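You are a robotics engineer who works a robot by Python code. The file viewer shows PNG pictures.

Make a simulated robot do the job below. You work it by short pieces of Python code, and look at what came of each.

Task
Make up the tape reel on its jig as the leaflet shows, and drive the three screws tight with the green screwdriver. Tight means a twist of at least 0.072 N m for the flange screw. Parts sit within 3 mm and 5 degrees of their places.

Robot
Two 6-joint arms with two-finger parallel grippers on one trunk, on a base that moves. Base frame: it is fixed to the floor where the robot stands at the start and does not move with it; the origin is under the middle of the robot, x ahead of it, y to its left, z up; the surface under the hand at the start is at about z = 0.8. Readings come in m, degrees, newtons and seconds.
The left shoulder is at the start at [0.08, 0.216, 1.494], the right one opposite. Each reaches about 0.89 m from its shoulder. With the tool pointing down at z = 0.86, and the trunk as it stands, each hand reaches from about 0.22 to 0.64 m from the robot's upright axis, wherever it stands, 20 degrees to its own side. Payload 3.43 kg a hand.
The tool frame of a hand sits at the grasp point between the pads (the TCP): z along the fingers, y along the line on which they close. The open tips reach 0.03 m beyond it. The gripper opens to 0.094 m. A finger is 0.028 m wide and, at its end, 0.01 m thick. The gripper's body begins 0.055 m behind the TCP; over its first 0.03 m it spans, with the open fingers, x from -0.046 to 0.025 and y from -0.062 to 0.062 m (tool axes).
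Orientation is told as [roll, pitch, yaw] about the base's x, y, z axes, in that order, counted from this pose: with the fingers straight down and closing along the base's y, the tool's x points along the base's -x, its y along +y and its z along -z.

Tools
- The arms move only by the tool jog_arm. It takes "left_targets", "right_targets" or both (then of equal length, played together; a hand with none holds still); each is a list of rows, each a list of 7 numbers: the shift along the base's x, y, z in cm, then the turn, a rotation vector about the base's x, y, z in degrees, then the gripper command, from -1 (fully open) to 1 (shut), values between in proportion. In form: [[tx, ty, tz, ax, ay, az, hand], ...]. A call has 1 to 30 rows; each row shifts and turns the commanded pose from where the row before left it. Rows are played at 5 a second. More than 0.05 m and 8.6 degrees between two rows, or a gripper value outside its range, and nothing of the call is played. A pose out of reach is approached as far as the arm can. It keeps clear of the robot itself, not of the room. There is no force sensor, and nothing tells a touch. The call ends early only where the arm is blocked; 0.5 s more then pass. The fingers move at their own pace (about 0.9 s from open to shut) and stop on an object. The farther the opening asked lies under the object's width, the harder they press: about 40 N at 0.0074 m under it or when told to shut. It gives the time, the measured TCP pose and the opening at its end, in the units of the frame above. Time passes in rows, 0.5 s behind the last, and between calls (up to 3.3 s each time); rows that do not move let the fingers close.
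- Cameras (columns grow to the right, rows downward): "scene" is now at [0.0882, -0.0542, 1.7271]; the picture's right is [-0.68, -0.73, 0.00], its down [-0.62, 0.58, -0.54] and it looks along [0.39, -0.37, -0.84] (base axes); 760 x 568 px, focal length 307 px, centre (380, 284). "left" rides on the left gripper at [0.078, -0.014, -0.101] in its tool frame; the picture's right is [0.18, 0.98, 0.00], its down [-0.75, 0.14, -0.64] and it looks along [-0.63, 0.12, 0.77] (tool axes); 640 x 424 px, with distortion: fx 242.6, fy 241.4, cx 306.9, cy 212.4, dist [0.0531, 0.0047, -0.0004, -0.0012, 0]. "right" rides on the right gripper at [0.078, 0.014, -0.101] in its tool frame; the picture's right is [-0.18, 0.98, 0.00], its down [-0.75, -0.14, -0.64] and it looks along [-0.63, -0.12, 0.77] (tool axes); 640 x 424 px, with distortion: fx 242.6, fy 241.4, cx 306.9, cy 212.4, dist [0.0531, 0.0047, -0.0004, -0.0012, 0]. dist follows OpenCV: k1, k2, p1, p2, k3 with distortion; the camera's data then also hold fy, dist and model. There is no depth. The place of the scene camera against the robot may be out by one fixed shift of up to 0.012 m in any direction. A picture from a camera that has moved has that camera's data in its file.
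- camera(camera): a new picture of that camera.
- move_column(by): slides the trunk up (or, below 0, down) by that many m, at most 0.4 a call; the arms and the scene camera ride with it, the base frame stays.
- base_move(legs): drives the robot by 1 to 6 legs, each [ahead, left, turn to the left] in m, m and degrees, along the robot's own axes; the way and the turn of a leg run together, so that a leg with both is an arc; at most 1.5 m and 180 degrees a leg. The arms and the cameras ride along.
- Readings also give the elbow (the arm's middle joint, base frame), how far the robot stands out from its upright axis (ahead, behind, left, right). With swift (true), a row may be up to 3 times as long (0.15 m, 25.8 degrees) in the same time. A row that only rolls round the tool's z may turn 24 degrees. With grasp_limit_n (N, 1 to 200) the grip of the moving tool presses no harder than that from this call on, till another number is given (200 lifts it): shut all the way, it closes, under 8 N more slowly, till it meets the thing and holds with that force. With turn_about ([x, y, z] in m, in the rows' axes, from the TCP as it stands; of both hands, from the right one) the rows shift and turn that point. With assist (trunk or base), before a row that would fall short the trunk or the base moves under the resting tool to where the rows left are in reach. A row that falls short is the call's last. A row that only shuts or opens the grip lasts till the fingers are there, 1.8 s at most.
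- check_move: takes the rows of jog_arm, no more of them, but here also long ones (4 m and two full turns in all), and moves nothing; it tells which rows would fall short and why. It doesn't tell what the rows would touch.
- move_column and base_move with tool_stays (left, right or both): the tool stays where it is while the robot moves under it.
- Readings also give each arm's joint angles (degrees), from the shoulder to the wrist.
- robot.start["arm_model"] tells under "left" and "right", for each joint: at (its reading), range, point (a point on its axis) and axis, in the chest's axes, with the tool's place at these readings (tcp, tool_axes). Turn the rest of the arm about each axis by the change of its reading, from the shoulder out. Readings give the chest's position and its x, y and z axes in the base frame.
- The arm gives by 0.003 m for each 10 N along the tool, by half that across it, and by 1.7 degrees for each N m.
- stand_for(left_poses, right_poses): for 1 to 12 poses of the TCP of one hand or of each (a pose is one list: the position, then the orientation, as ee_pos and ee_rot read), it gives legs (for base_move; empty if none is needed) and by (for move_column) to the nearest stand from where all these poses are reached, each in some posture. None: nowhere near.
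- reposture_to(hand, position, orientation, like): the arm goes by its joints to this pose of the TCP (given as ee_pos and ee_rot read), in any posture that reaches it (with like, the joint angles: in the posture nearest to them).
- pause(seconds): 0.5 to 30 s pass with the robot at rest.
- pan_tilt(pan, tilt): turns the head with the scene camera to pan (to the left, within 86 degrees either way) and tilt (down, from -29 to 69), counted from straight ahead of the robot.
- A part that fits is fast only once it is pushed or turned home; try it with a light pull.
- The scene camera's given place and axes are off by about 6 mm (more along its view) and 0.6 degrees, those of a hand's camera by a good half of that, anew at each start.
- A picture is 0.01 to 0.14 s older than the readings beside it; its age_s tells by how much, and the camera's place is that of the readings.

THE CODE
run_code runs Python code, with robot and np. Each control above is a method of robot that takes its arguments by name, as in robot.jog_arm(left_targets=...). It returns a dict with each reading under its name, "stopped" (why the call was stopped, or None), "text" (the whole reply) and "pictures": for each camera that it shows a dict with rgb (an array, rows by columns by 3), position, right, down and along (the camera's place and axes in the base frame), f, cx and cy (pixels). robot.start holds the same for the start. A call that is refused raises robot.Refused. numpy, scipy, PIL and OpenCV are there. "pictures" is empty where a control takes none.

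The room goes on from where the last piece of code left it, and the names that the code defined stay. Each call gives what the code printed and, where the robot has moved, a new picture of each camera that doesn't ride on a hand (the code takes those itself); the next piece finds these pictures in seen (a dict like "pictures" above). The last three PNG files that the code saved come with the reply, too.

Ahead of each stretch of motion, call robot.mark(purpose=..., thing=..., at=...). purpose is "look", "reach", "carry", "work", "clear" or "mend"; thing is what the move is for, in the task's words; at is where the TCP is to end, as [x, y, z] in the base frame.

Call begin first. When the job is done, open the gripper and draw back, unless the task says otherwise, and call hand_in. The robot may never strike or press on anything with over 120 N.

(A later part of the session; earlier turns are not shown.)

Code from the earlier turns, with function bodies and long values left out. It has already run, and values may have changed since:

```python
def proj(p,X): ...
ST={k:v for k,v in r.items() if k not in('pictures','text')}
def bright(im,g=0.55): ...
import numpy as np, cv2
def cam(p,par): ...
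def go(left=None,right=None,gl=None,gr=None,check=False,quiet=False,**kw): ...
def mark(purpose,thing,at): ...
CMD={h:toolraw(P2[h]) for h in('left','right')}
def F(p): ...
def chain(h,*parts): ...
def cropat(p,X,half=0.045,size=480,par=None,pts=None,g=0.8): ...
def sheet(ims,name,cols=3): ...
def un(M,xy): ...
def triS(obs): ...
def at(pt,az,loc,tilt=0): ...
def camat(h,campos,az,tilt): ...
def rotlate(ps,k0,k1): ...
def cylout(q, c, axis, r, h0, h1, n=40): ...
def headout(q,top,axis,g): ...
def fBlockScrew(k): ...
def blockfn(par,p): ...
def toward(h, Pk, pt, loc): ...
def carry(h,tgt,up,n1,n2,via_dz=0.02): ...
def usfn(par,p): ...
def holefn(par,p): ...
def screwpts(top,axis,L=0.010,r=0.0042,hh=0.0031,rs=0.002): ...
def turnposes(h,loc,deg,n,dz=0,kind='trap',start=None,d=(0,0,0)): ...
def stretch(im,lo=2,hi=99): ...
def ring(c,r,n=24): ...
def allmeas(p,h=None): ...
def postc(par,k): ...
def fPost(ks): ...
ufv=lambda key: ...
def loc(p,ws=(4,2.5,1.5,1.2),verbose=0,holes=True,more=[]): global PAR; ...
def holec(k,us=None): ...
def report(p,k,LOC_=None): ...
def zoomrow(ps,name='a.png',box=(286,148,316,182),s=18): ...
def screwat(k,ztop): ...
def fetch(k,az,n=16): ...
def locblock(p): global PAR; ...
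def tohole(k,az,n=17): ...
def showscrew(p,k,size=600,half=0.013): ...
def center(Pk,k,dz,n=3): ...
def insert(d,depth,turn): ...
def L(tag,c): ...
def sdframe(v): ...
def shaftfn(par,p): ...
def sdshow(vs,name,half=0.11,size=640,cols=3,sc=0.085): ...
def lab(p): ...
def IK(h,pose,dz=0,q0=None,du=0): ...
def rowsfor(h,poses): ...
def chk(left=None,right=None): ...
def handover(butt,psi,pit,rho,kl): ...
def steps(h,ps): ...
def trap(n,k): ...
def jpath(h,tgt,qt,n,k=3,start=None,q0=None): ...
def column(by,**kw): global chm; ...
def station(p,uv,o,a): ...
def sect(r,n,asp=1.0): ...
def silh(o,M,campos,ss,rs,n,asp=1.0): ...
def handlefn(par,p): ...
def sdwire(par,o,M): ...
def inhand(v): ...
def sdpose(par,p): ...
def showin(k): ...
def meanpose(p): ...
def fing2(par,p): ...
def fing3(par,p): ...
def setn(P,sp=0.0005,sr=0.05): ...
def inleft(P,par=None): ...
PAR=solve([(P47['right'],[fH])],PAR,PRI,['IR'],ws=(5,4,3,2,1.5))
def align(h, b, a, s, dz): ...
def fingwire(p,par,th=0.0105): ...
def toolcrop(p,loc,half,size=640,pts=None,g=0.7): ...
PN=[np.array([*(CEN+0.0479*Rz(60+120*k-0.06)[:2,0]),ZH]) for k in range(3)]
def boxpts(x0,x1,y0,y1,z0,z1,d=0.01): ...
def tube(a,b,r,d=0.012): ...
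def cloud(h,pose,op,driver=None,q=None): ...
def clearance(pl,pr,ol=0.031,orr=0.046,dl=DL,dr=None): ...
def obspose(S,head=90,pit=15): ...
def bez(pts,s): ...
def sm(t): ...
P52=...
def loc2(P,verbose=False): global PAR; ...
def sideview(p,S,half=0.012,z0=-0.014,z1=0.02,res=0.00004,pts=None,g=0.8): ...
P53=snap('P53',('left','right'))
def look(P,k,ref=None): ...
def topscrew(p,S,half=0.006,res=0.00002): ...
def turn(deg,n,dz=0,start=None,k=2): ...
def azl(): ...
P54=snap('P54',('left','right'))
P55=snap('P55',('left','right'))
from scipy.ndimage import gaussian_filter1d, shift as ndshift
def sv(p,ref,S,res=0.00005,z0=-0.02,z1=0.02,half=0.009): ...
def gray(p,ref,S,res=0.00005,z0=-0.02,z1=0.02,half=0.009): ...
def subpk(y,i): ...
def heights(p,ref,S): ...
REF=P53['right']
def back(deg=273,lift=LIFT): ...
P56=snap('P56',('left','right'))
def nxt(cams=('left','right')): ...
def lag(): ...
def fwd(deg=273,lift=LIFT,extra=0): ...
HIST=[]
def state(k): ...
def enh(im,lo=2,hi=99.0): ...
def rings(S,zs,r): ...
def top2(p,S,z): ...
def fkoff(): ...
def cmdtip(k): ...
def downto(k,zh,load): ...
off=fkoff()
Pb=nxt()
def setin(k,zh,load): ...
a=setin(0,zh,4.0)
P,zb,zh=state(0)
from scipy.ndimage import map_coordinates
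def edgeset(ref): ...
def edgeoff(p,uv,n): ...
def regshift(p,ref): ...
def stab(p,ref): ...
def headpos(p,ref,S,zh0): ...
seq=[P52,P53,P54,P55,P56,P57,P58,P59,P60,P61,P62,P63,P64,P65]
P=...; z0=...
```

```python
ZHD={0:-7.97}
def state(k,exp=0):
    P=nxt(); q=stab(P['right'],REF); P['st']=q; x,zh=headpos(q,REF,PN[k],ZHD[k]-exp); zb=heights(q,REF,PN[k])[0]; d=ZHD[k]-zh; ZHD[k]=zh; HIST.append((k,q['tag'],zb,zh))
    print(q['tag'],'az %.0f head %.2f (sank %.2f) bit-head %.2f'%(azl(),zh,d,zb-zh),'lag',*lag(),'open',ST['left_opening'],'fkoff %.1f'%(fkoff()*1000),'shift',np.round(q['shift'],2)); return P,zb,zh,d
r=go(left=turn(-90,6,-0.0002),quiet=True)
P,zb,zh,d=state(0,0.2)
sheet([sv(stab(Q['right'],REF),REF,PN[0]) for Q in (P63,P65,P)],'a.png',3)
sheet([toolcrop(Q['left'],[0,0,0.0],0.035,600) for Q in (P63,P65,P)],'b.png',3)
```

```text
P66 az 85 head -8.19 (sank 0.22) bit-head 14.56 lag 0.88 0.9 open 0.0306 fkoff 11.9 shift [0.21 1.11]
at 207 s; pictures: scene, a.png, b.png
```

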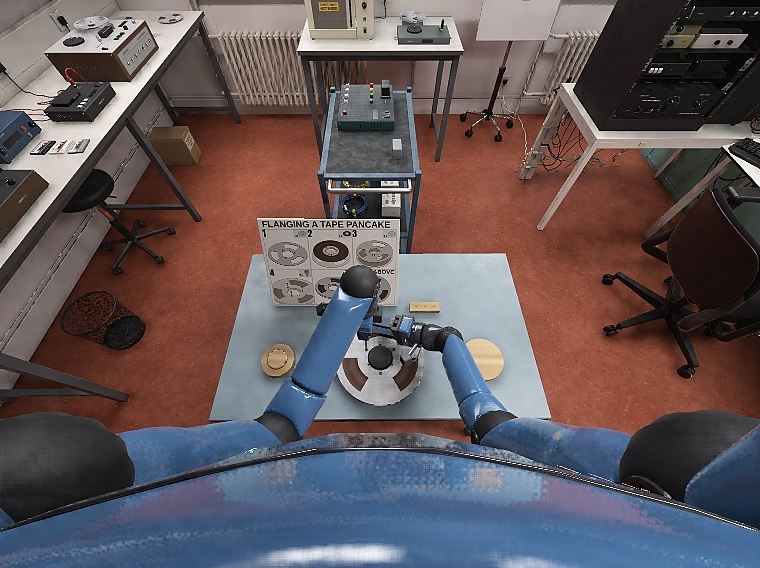

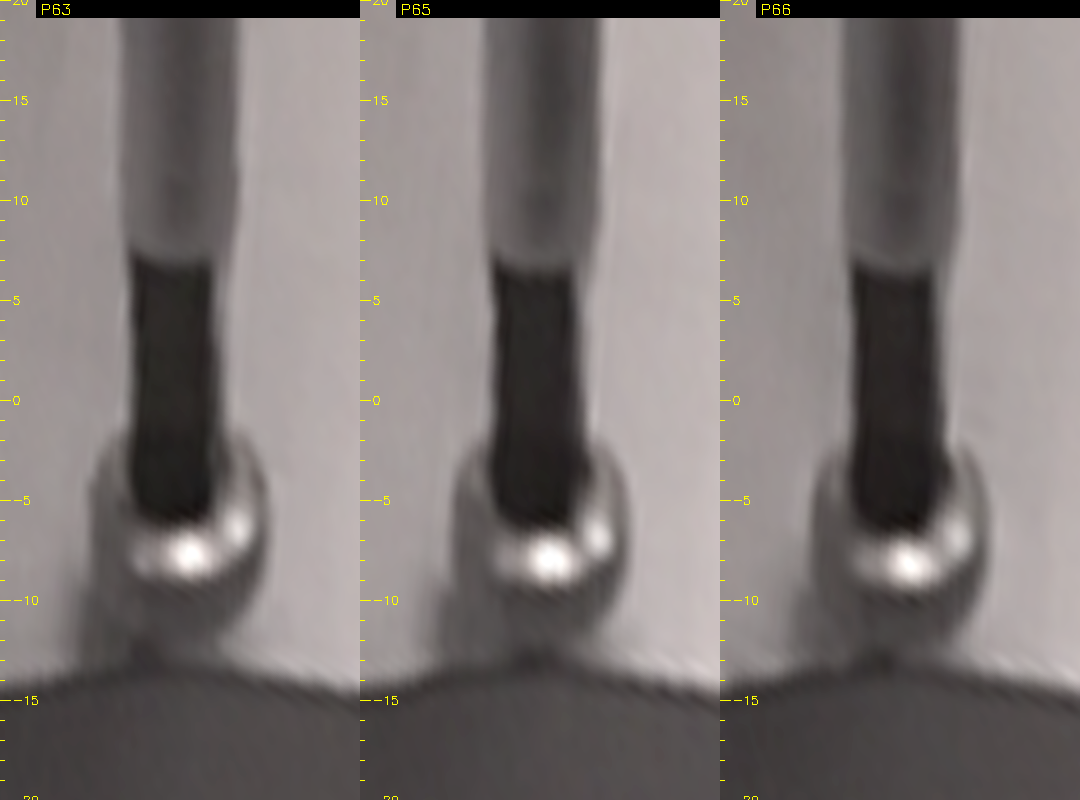

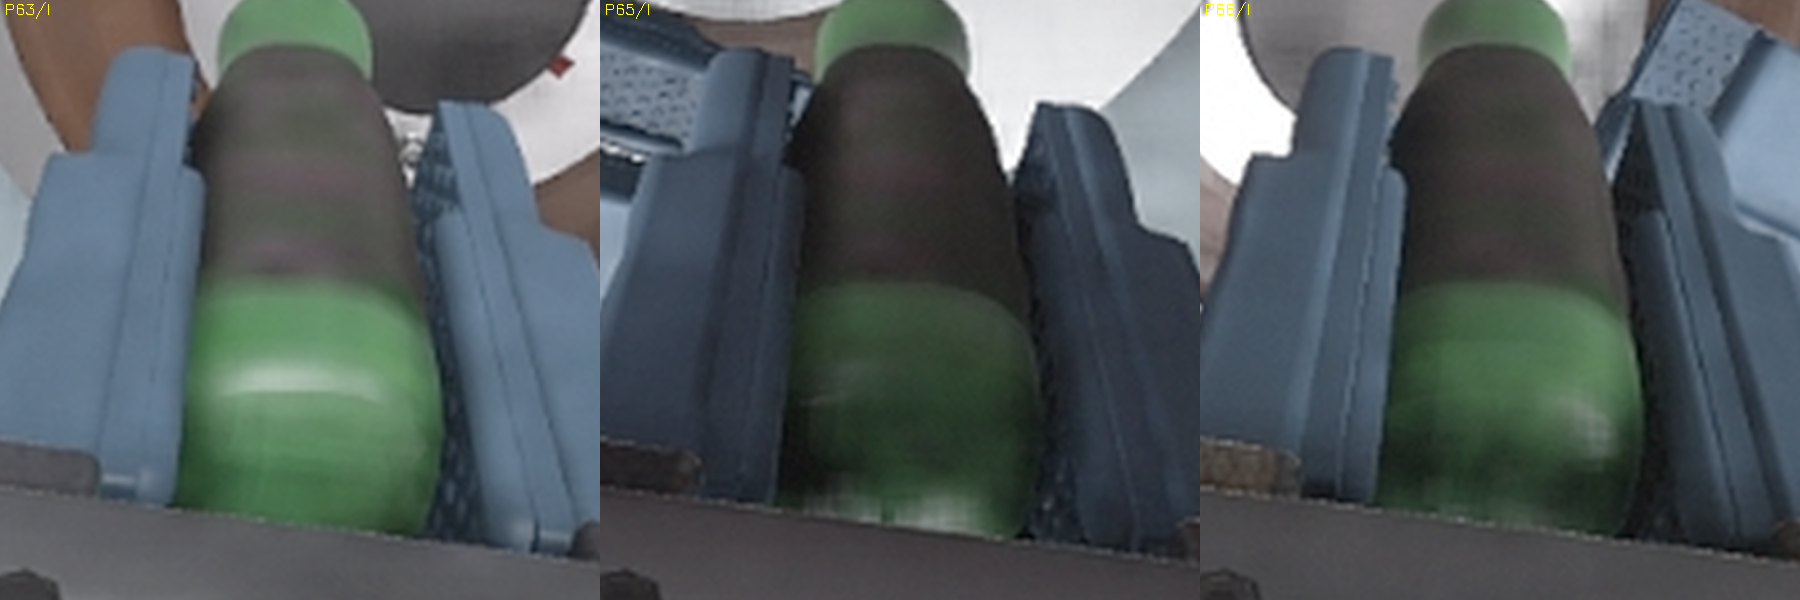

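```python
r=go(left=turn(-90,6,-0.0002),quiet=True)
P,zb,zh,d=state(0,0.2)
sheet([sv(stab(Q['right'],REF),REF,PN[0]) for Q in (P65,P66,P)],'a.png',3)
```

```text
P67 az 355 head -8.39 (sank 0.20) bit-head 14.61 lag 0.45 0.4 open 0.0306 fkoff 11.7 shift [0.23 1.03]
at 208 s; pictures: scene, a.png
```

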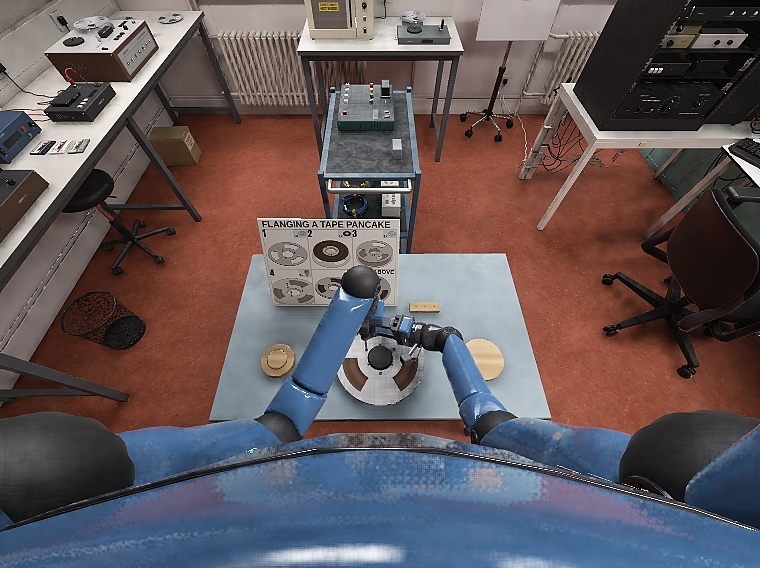

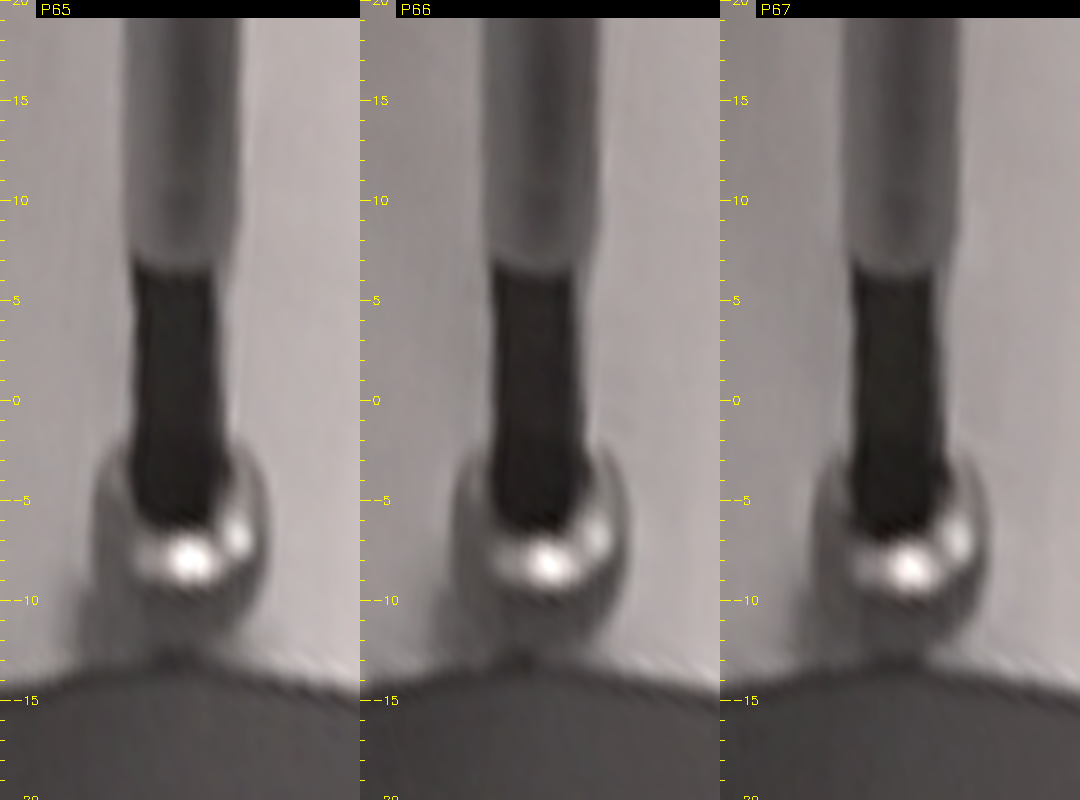

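```python
r=go(left=back(273,0.0098),quiet=True); off=fkoff(); print('unloaded fkoff',off,lag())
a=setin(0,ZHD[0],4.0); r=go(left=a+turn(-78,6,-0.00017,a[-1],k=2),quiet=True)
P,zb,zh,d=state(0,0.15); print('load',(fkoff()-off)*1000)
sheet([sv(Q['st'],REF,PN[0]) for Q in (P66,P67,P)],'a.png',3)
```

```text
unloaded fkoff 0.00771835723587011 (np.float64(0.34), 0.4)
P68 az 190 head -8.55 (sank 0.16) bit-head 14.43 lag 0.43 0.5 open 0.0306 fkoff 11.4 shift [0.58 0.96]
load 3.7297388641474027
at 214 s; pictures: scene, a.png
```

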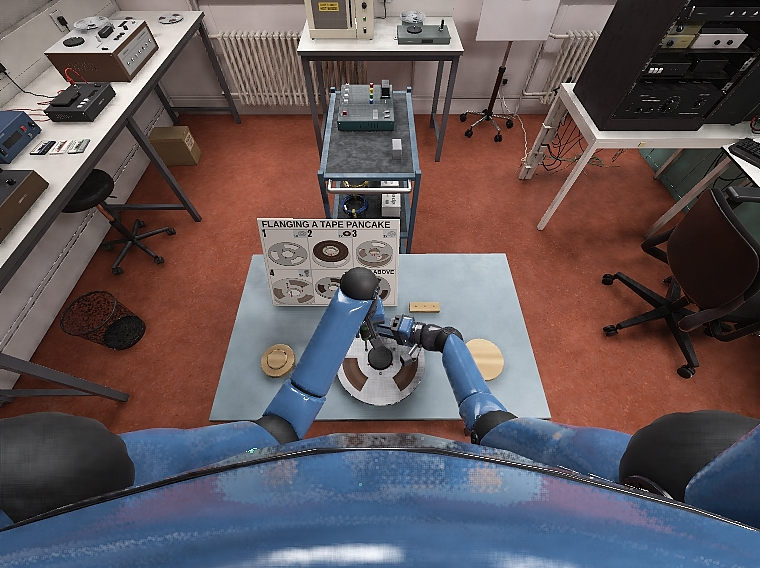

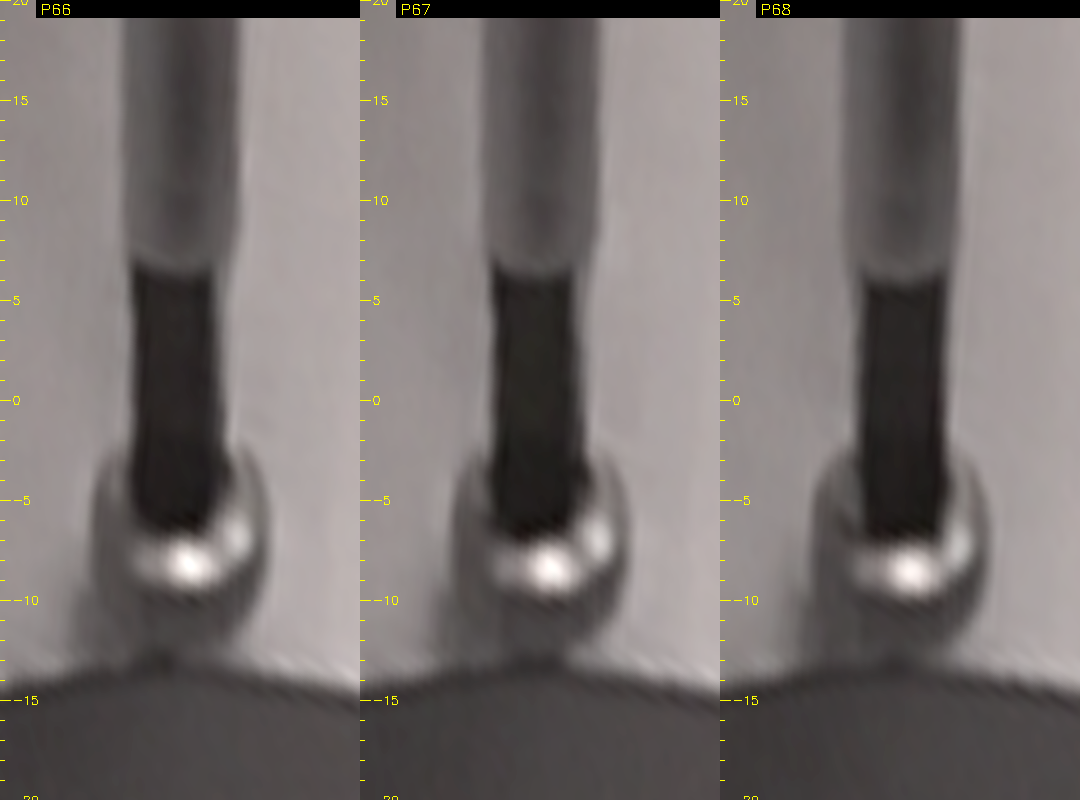

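```python
shots=[]
for i in range(3):
    r=go(left=turn(-65,5,-0.00014),quiet=True)
    P,zb,zh,d=state(0,0.1); shots.append(P)
    if r['stopped'] or d<0.085 or zb-zh>14.85 or lag()[0]>1.1 or ST['left_opening']>0.0309: break
sheet([sv(Q['st'],REF,PN[0]) for Q in [P68]+shots],'a.png',4)
sheet([toolcrop(Q['left'],[0,0,0.0],0.035,450) for Q in [P68]+shots],'b.png',4)
```

```text
P69 az 125 head -8.66 (sank 0.11) bit-head 14.31 lag 0.62 0.4 open 0.0306 fkoff 11.8 shift [0.4  0.72]
P70 az 60 head -8.69 (sank 0.03) bit-head 14.42 lag 1.08 1.0 open 0.0306 fkoff 11.4 shift [0.3  0.86]
at 217 s; pictures: scene, a.png, b.png
```

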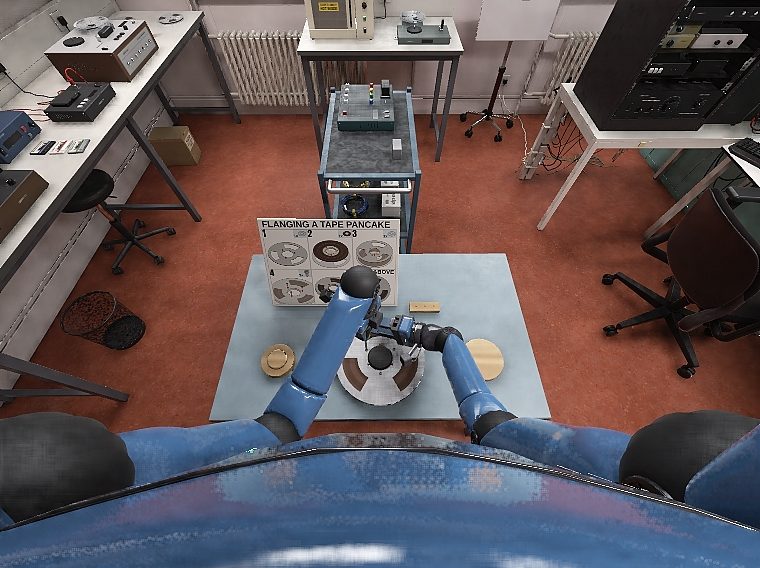

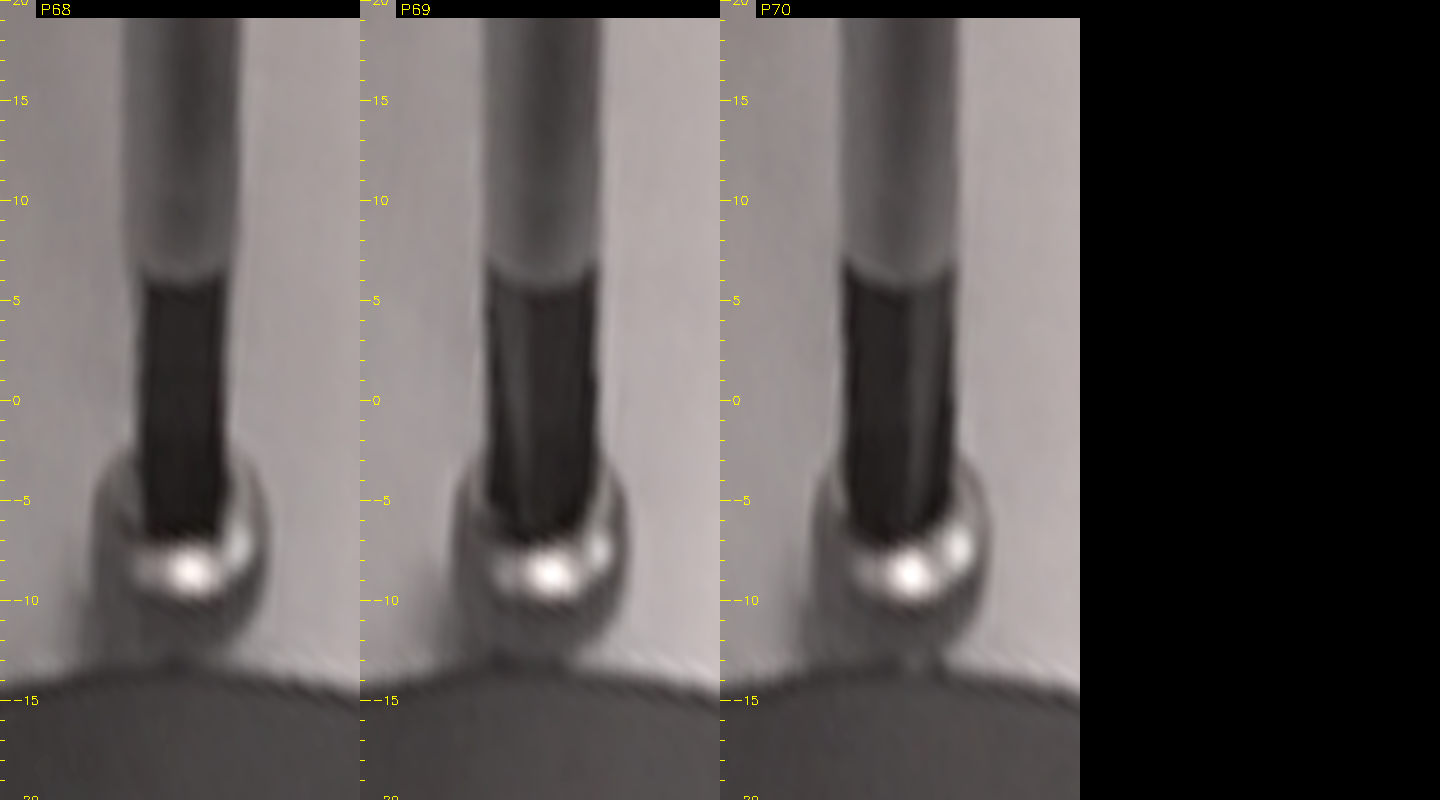

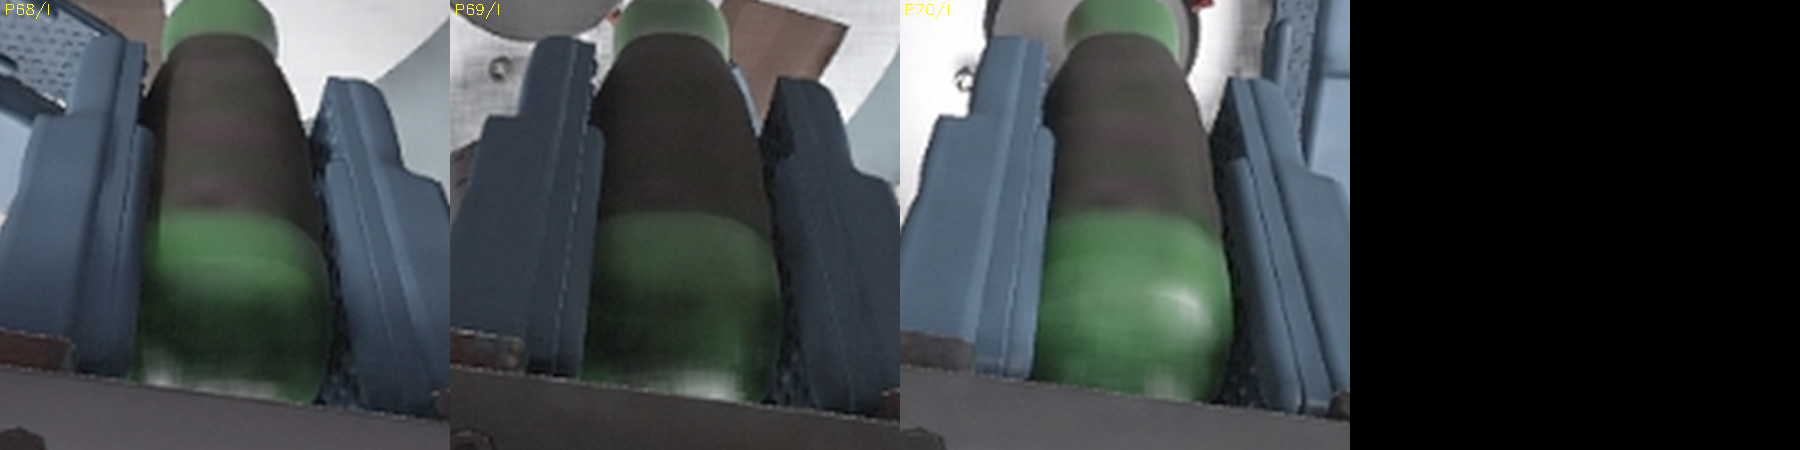

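```python
shots=[]
for i in range(3):
    r=go(left=turn(-15,3,0,k=0),quiet=True)
    P,zb,zh,d=state(0,0.0); shots.append(P)
    if r['stopped'] or zb-zh>14.85 or lag()[0]>1.35 or ST['left_opening']>0.0309: break
sheet([sv(Q['st'],REF,PN[0]) for Q in [P70]+shots],'a.png',4)
sheet([toolcrop(Q['left'],[0,0,0.0],0.035,450) for Q in [P70]+shots],'b.png',4)
```

```text
P71 az 45 head -8.70 (sank 0.01) bit-head 14.53 lag 1.27 1.3 open 0.0306 fkoff 11.4 shift [0.13 0.79]
P72 az 30 head -8.66 (sank -0.04) bit-head 14.45 lag 1.34 1.3 open 0.03 fkoff 12.2 shift [0.   1.05]
P73 az 15 head -8.61 (sank -0.05) bit-head 14.52 lag 1.4 1.4 open 0.0301 fkoff 11.6 shift [0.06 1.06]
at 220 s; pictures: scene, a.png, b.png
```

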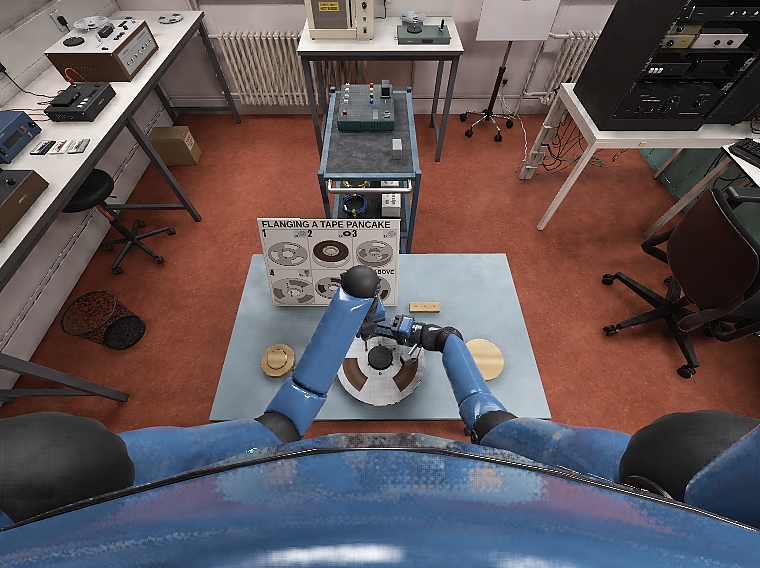

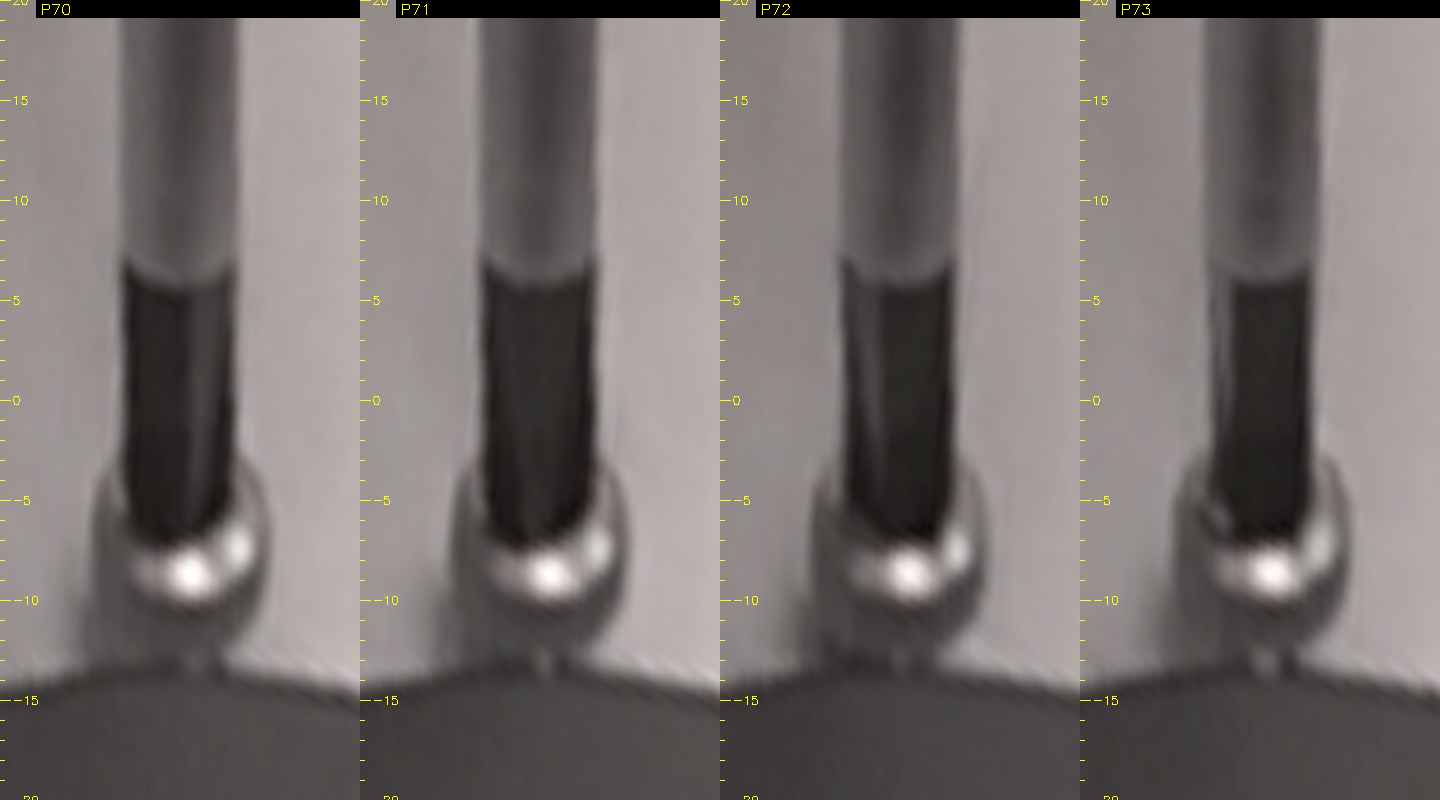

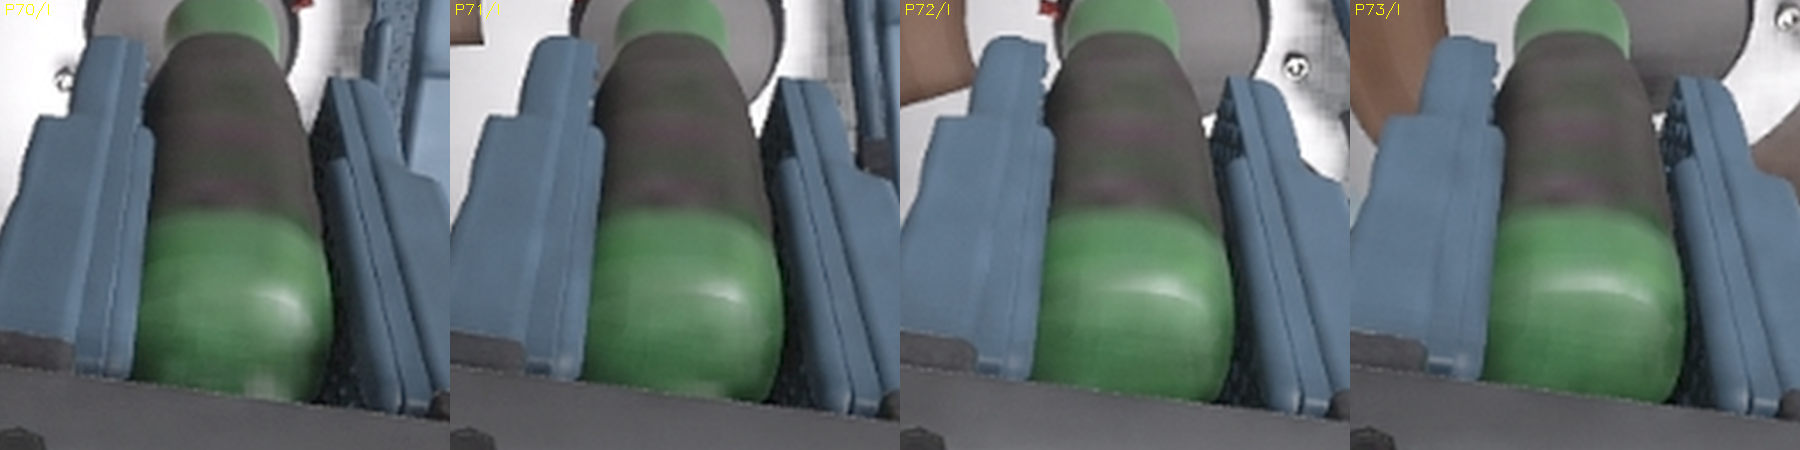

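```python
l0=lag()
ps=chain('left',([0,0,0.0125],4,'s'))
mark('clear','screw',ps[-1][0])
r=go(left=ps)
print('lag before',l0,'after',lag(),'fkoff',fkoff())
P=nxt(); q=stab(P['right'],REF); P['st']=q; print(headpos(q,REF,PN[0],-8.65)); look(P,0)
sheet([sv(Q['st'],REF,PN[0]) for Q in (P73,P)],'a.png',2)
```

```text
left t 220.9 read-cmd mm [ 0.3 -0.3  4. ] deg [0.26 0.18 0.9 ] open 0.0301 q [-27.8, 6.0, 0.0, 103.6, -0.1, -109.9, -136.2]
right t 220.9 read-cmd mm [-1.3 -0.3 -0.2] deg [-0.13 -0.06 -0.1 ] open 0.0462 q [-4.9, 5.0, 0.0, 54.8, 88.7, -61.1, -26.8]
lag before (np.float64(1.4), 1.4) after (np.float64(1.0), 0.9) fkoff 0.005681859233678255
(np.float64(0.99), np.float64(-9.1))
P74 left vision-cmd [-0.24 -0.78  0.39] deg [0.26 0.17 0.9 ]
P74 right vision-cmd [-0.35 -0.24 -1.78] deg [-0.17 -0.13 -0.14]
tip-screw [-1.64 -0.07 -5.57] cmd tip [-0.88 -0.05 -5.96]
at 221 s; pictures: scene, a.png
```

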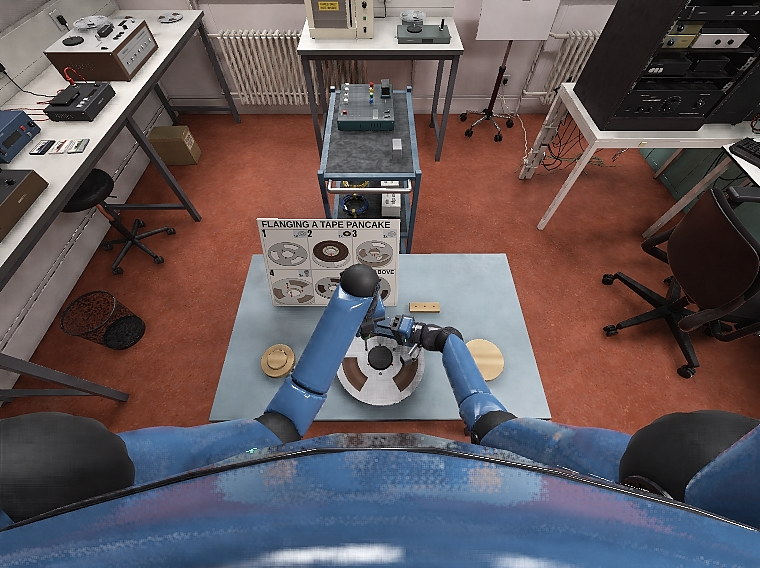

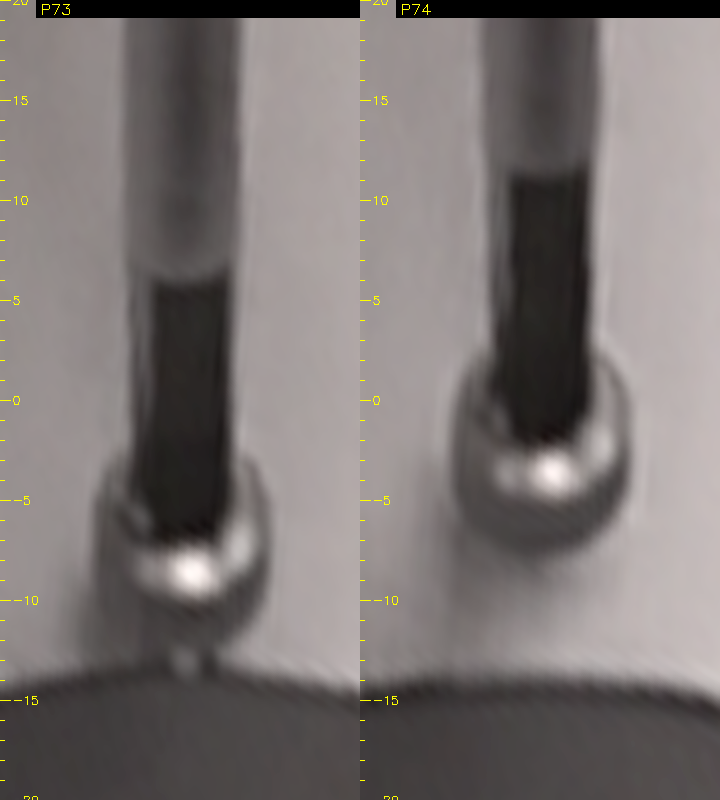

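```python
sheet([np.ascontiguousarray(cv2.resize(bright(Q['right']['rgb'][:300,:330],0.8),None,fx=2.8,fy=2.8,interpolation=cv2.INTER_CUBIC)) for Q in (P73,P74)],'a.png',2)
sheet([np.ascontiguousarray(cv2.resize(Q['left']['rgb'][:260,120:500],None,fx=2.4,fy=2.4,interpolation=cv2.INTER_CUBIC)) for Q in (P73,P74)],'b.png',2)
```

```text
at 221 s; pictures: a.png, b.png
```

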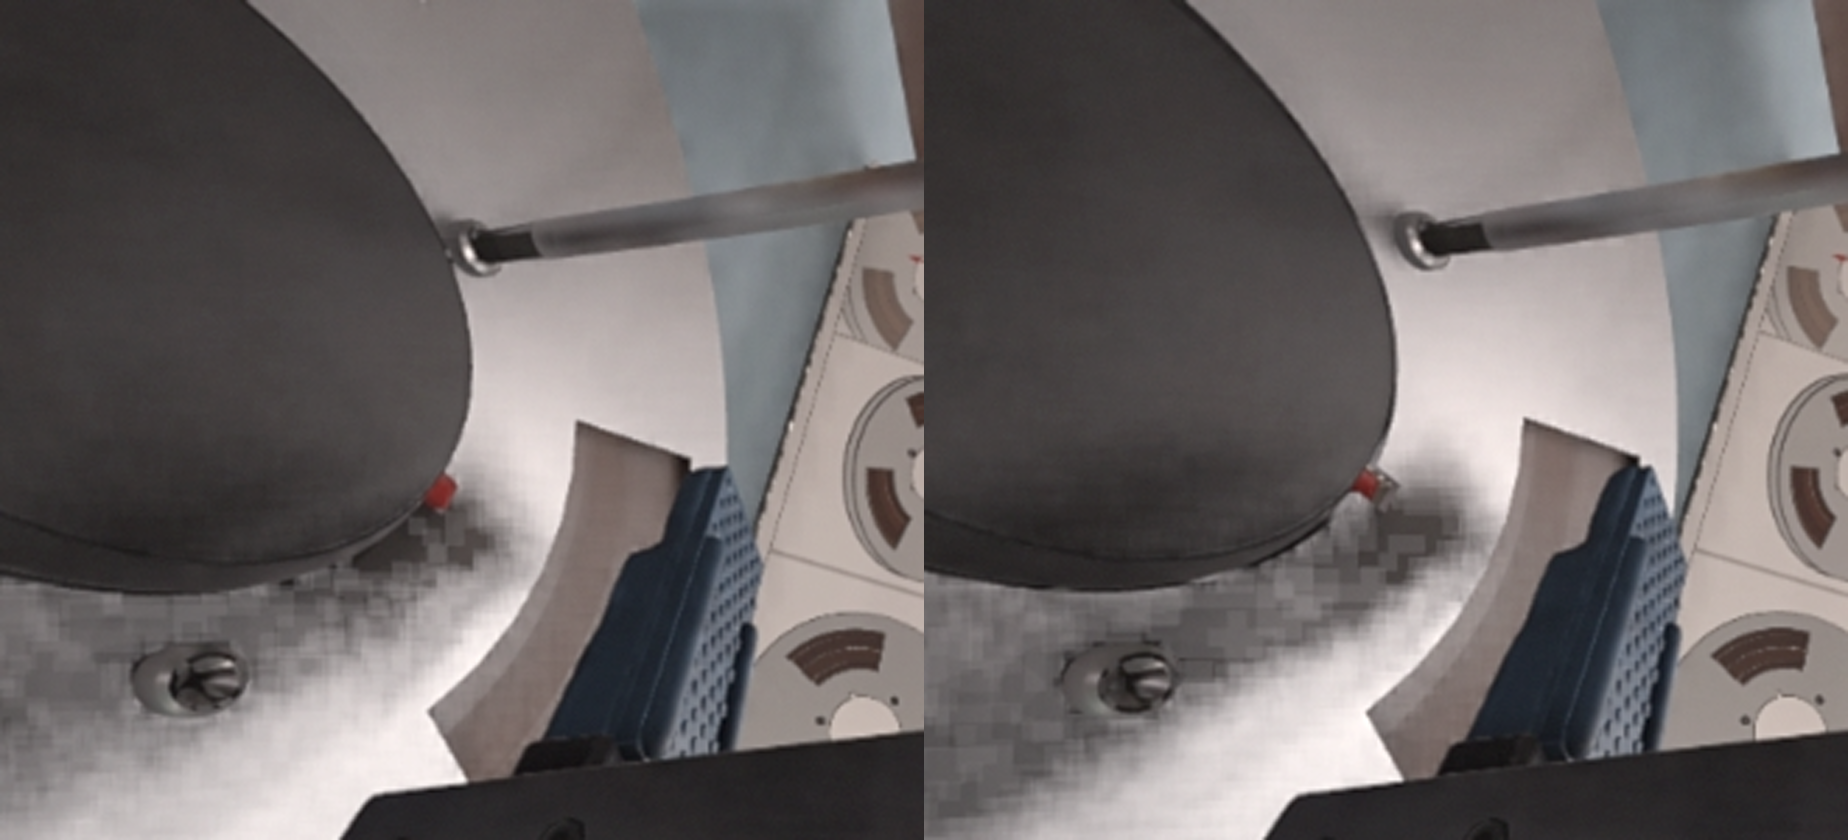

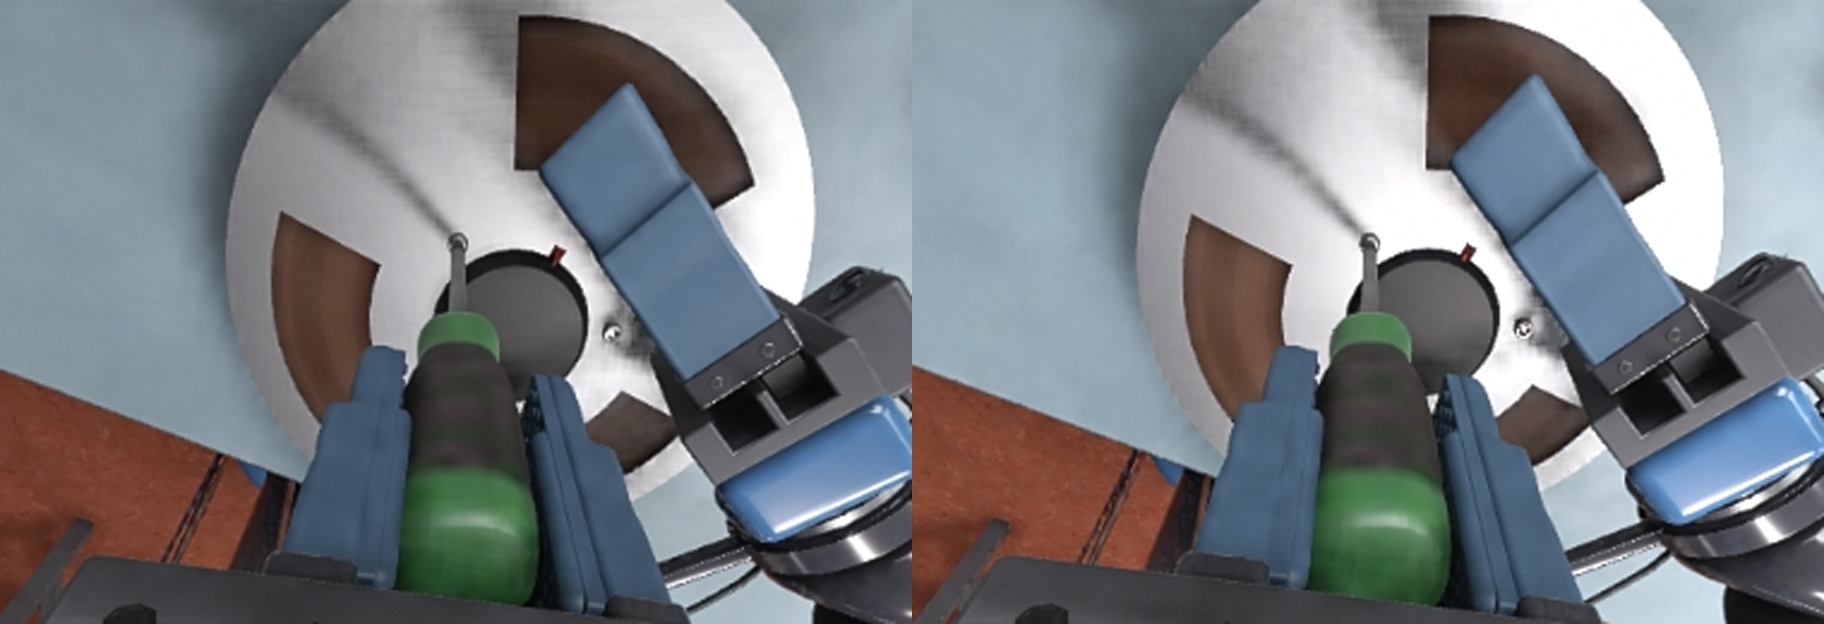

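```python
a=chain('left',([0,0,-0.0105],7,'s')); ps=a+turn(3,2,0,a[-1],k=0)
mark('mend','tape reel',ps[-1][0])
r=go(left=ps)
P,zb,zh,d=state(0,0.0)
sheet([sv(Q['st'],REF,PN[0]) for Q in (P73,P)],'a.png',2)
sheet([np.ascontiguousarray(cv2.resize(bright(Q['right']['rgb'][:300,:330],0.8),None,fx=2.8,fy=2.8,interpolation=cv2.INTER_CUBIC)) for Q in (P73,P)],'b.png',2)
```

```text
left t 222.9 read-cmd mm [ 1.4 -1.   8.4] deg [0.32 0.31 0.1 ] open 0.0299 q [-27.7, 6.0, 0.0, 102.4, -0.2, -108.8, -134.1]
right t 222.9 read-cmd mm [-1.9 -0.4 -0.3] deg [-0.13 -0.06 -0.1 ] open 0.0462 q [-4.9, 5.1, 0.0, 54.6, 88.8, -61.1, -26.9]
P75 az 18 head -8.51 (sank -0.10) bit-head 14.57 lag 0.11 0.1 open 0.0299 fkoff 9.6 shift [0.14 0.62]
at 223 s; pictures: scene, a.png, b.png
```

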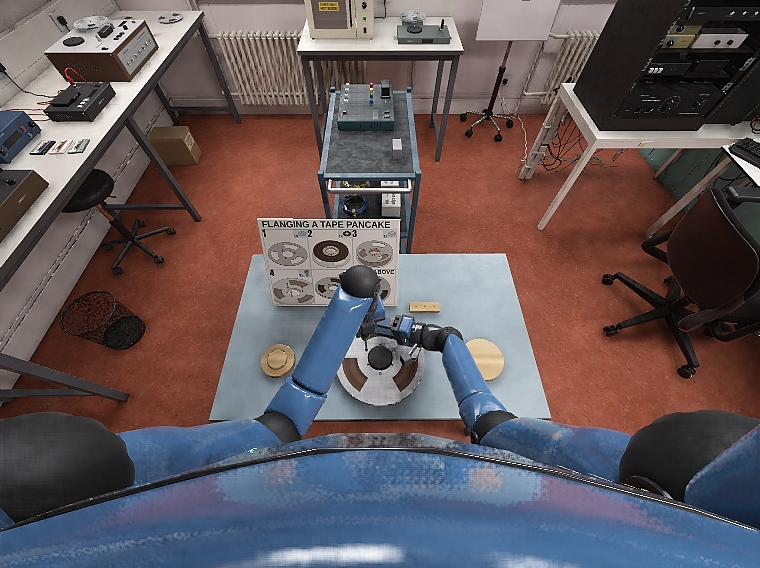

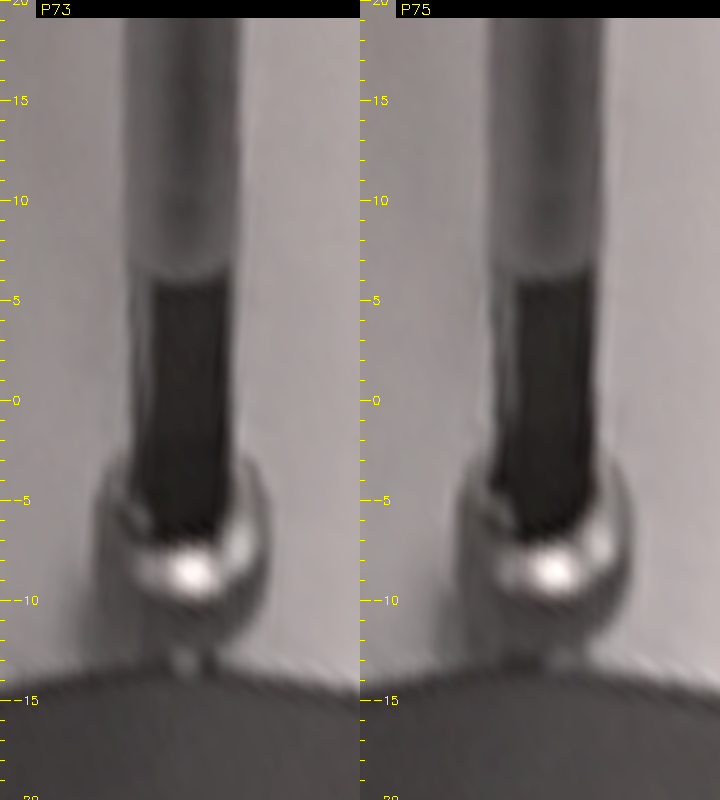

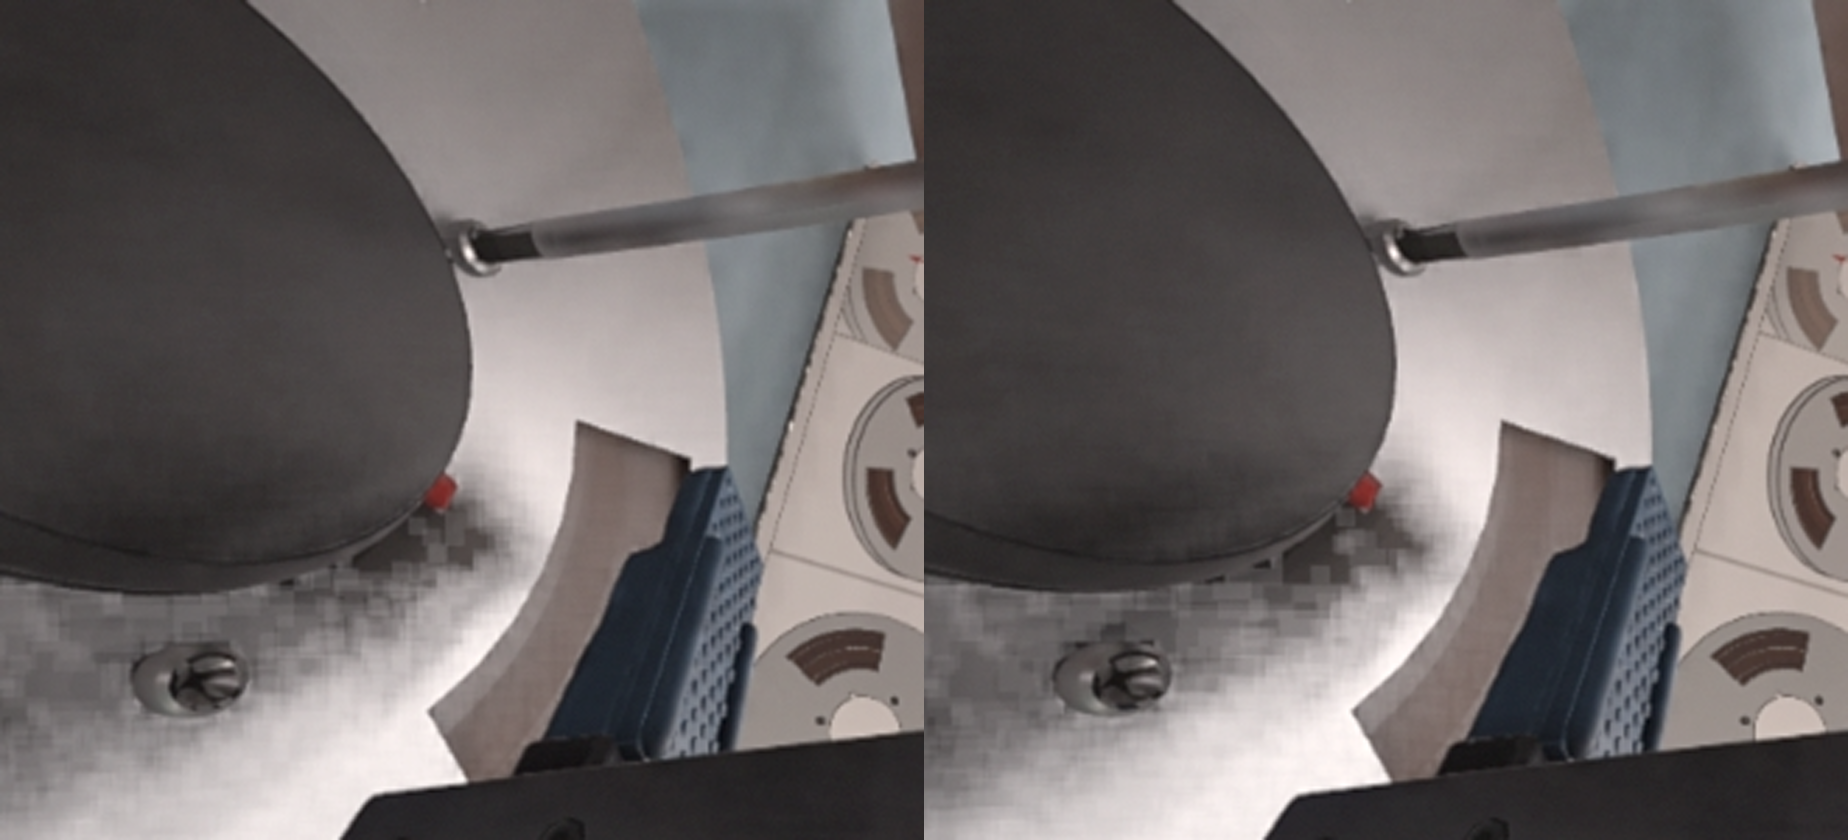

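```python
ps=chain('left',([0,0,0.0055],4,'s'))
mark('clear','screw',ps[-1][0])
r=go(left=ps)
P,zb,zh,d=state(0,0.0)
sheet([sv(Q['st'],REF,PN[0]) for Q in (P75,P)],'a.png',2)
```

```text
left t 223.9 read-cmd mm [-0.9 -0.8  6.3] deg [-0.09  0.29  0.2 ] open 0.0299 q [-27.7, 5.9, 0.0, 103.3, 0.2, -109.3, -134.0]
right t 223.9 read-cmd mm [-1.6 -0.7 -0.4] deg [-0.13 -0.06 -0.1 ] open 0.0462 q [-4.9, 5.0, 0.0, 54.7, 88.8, -61.1, -26.8]
P76 az 18 head -8.60 (sank 0.09) bit-head 16.75 lag 0.21 0.2 open 0.0299 fkoff 8.4 shift [ 0.22 -0.34]
at 224 s; pictures: scene, a.png
```

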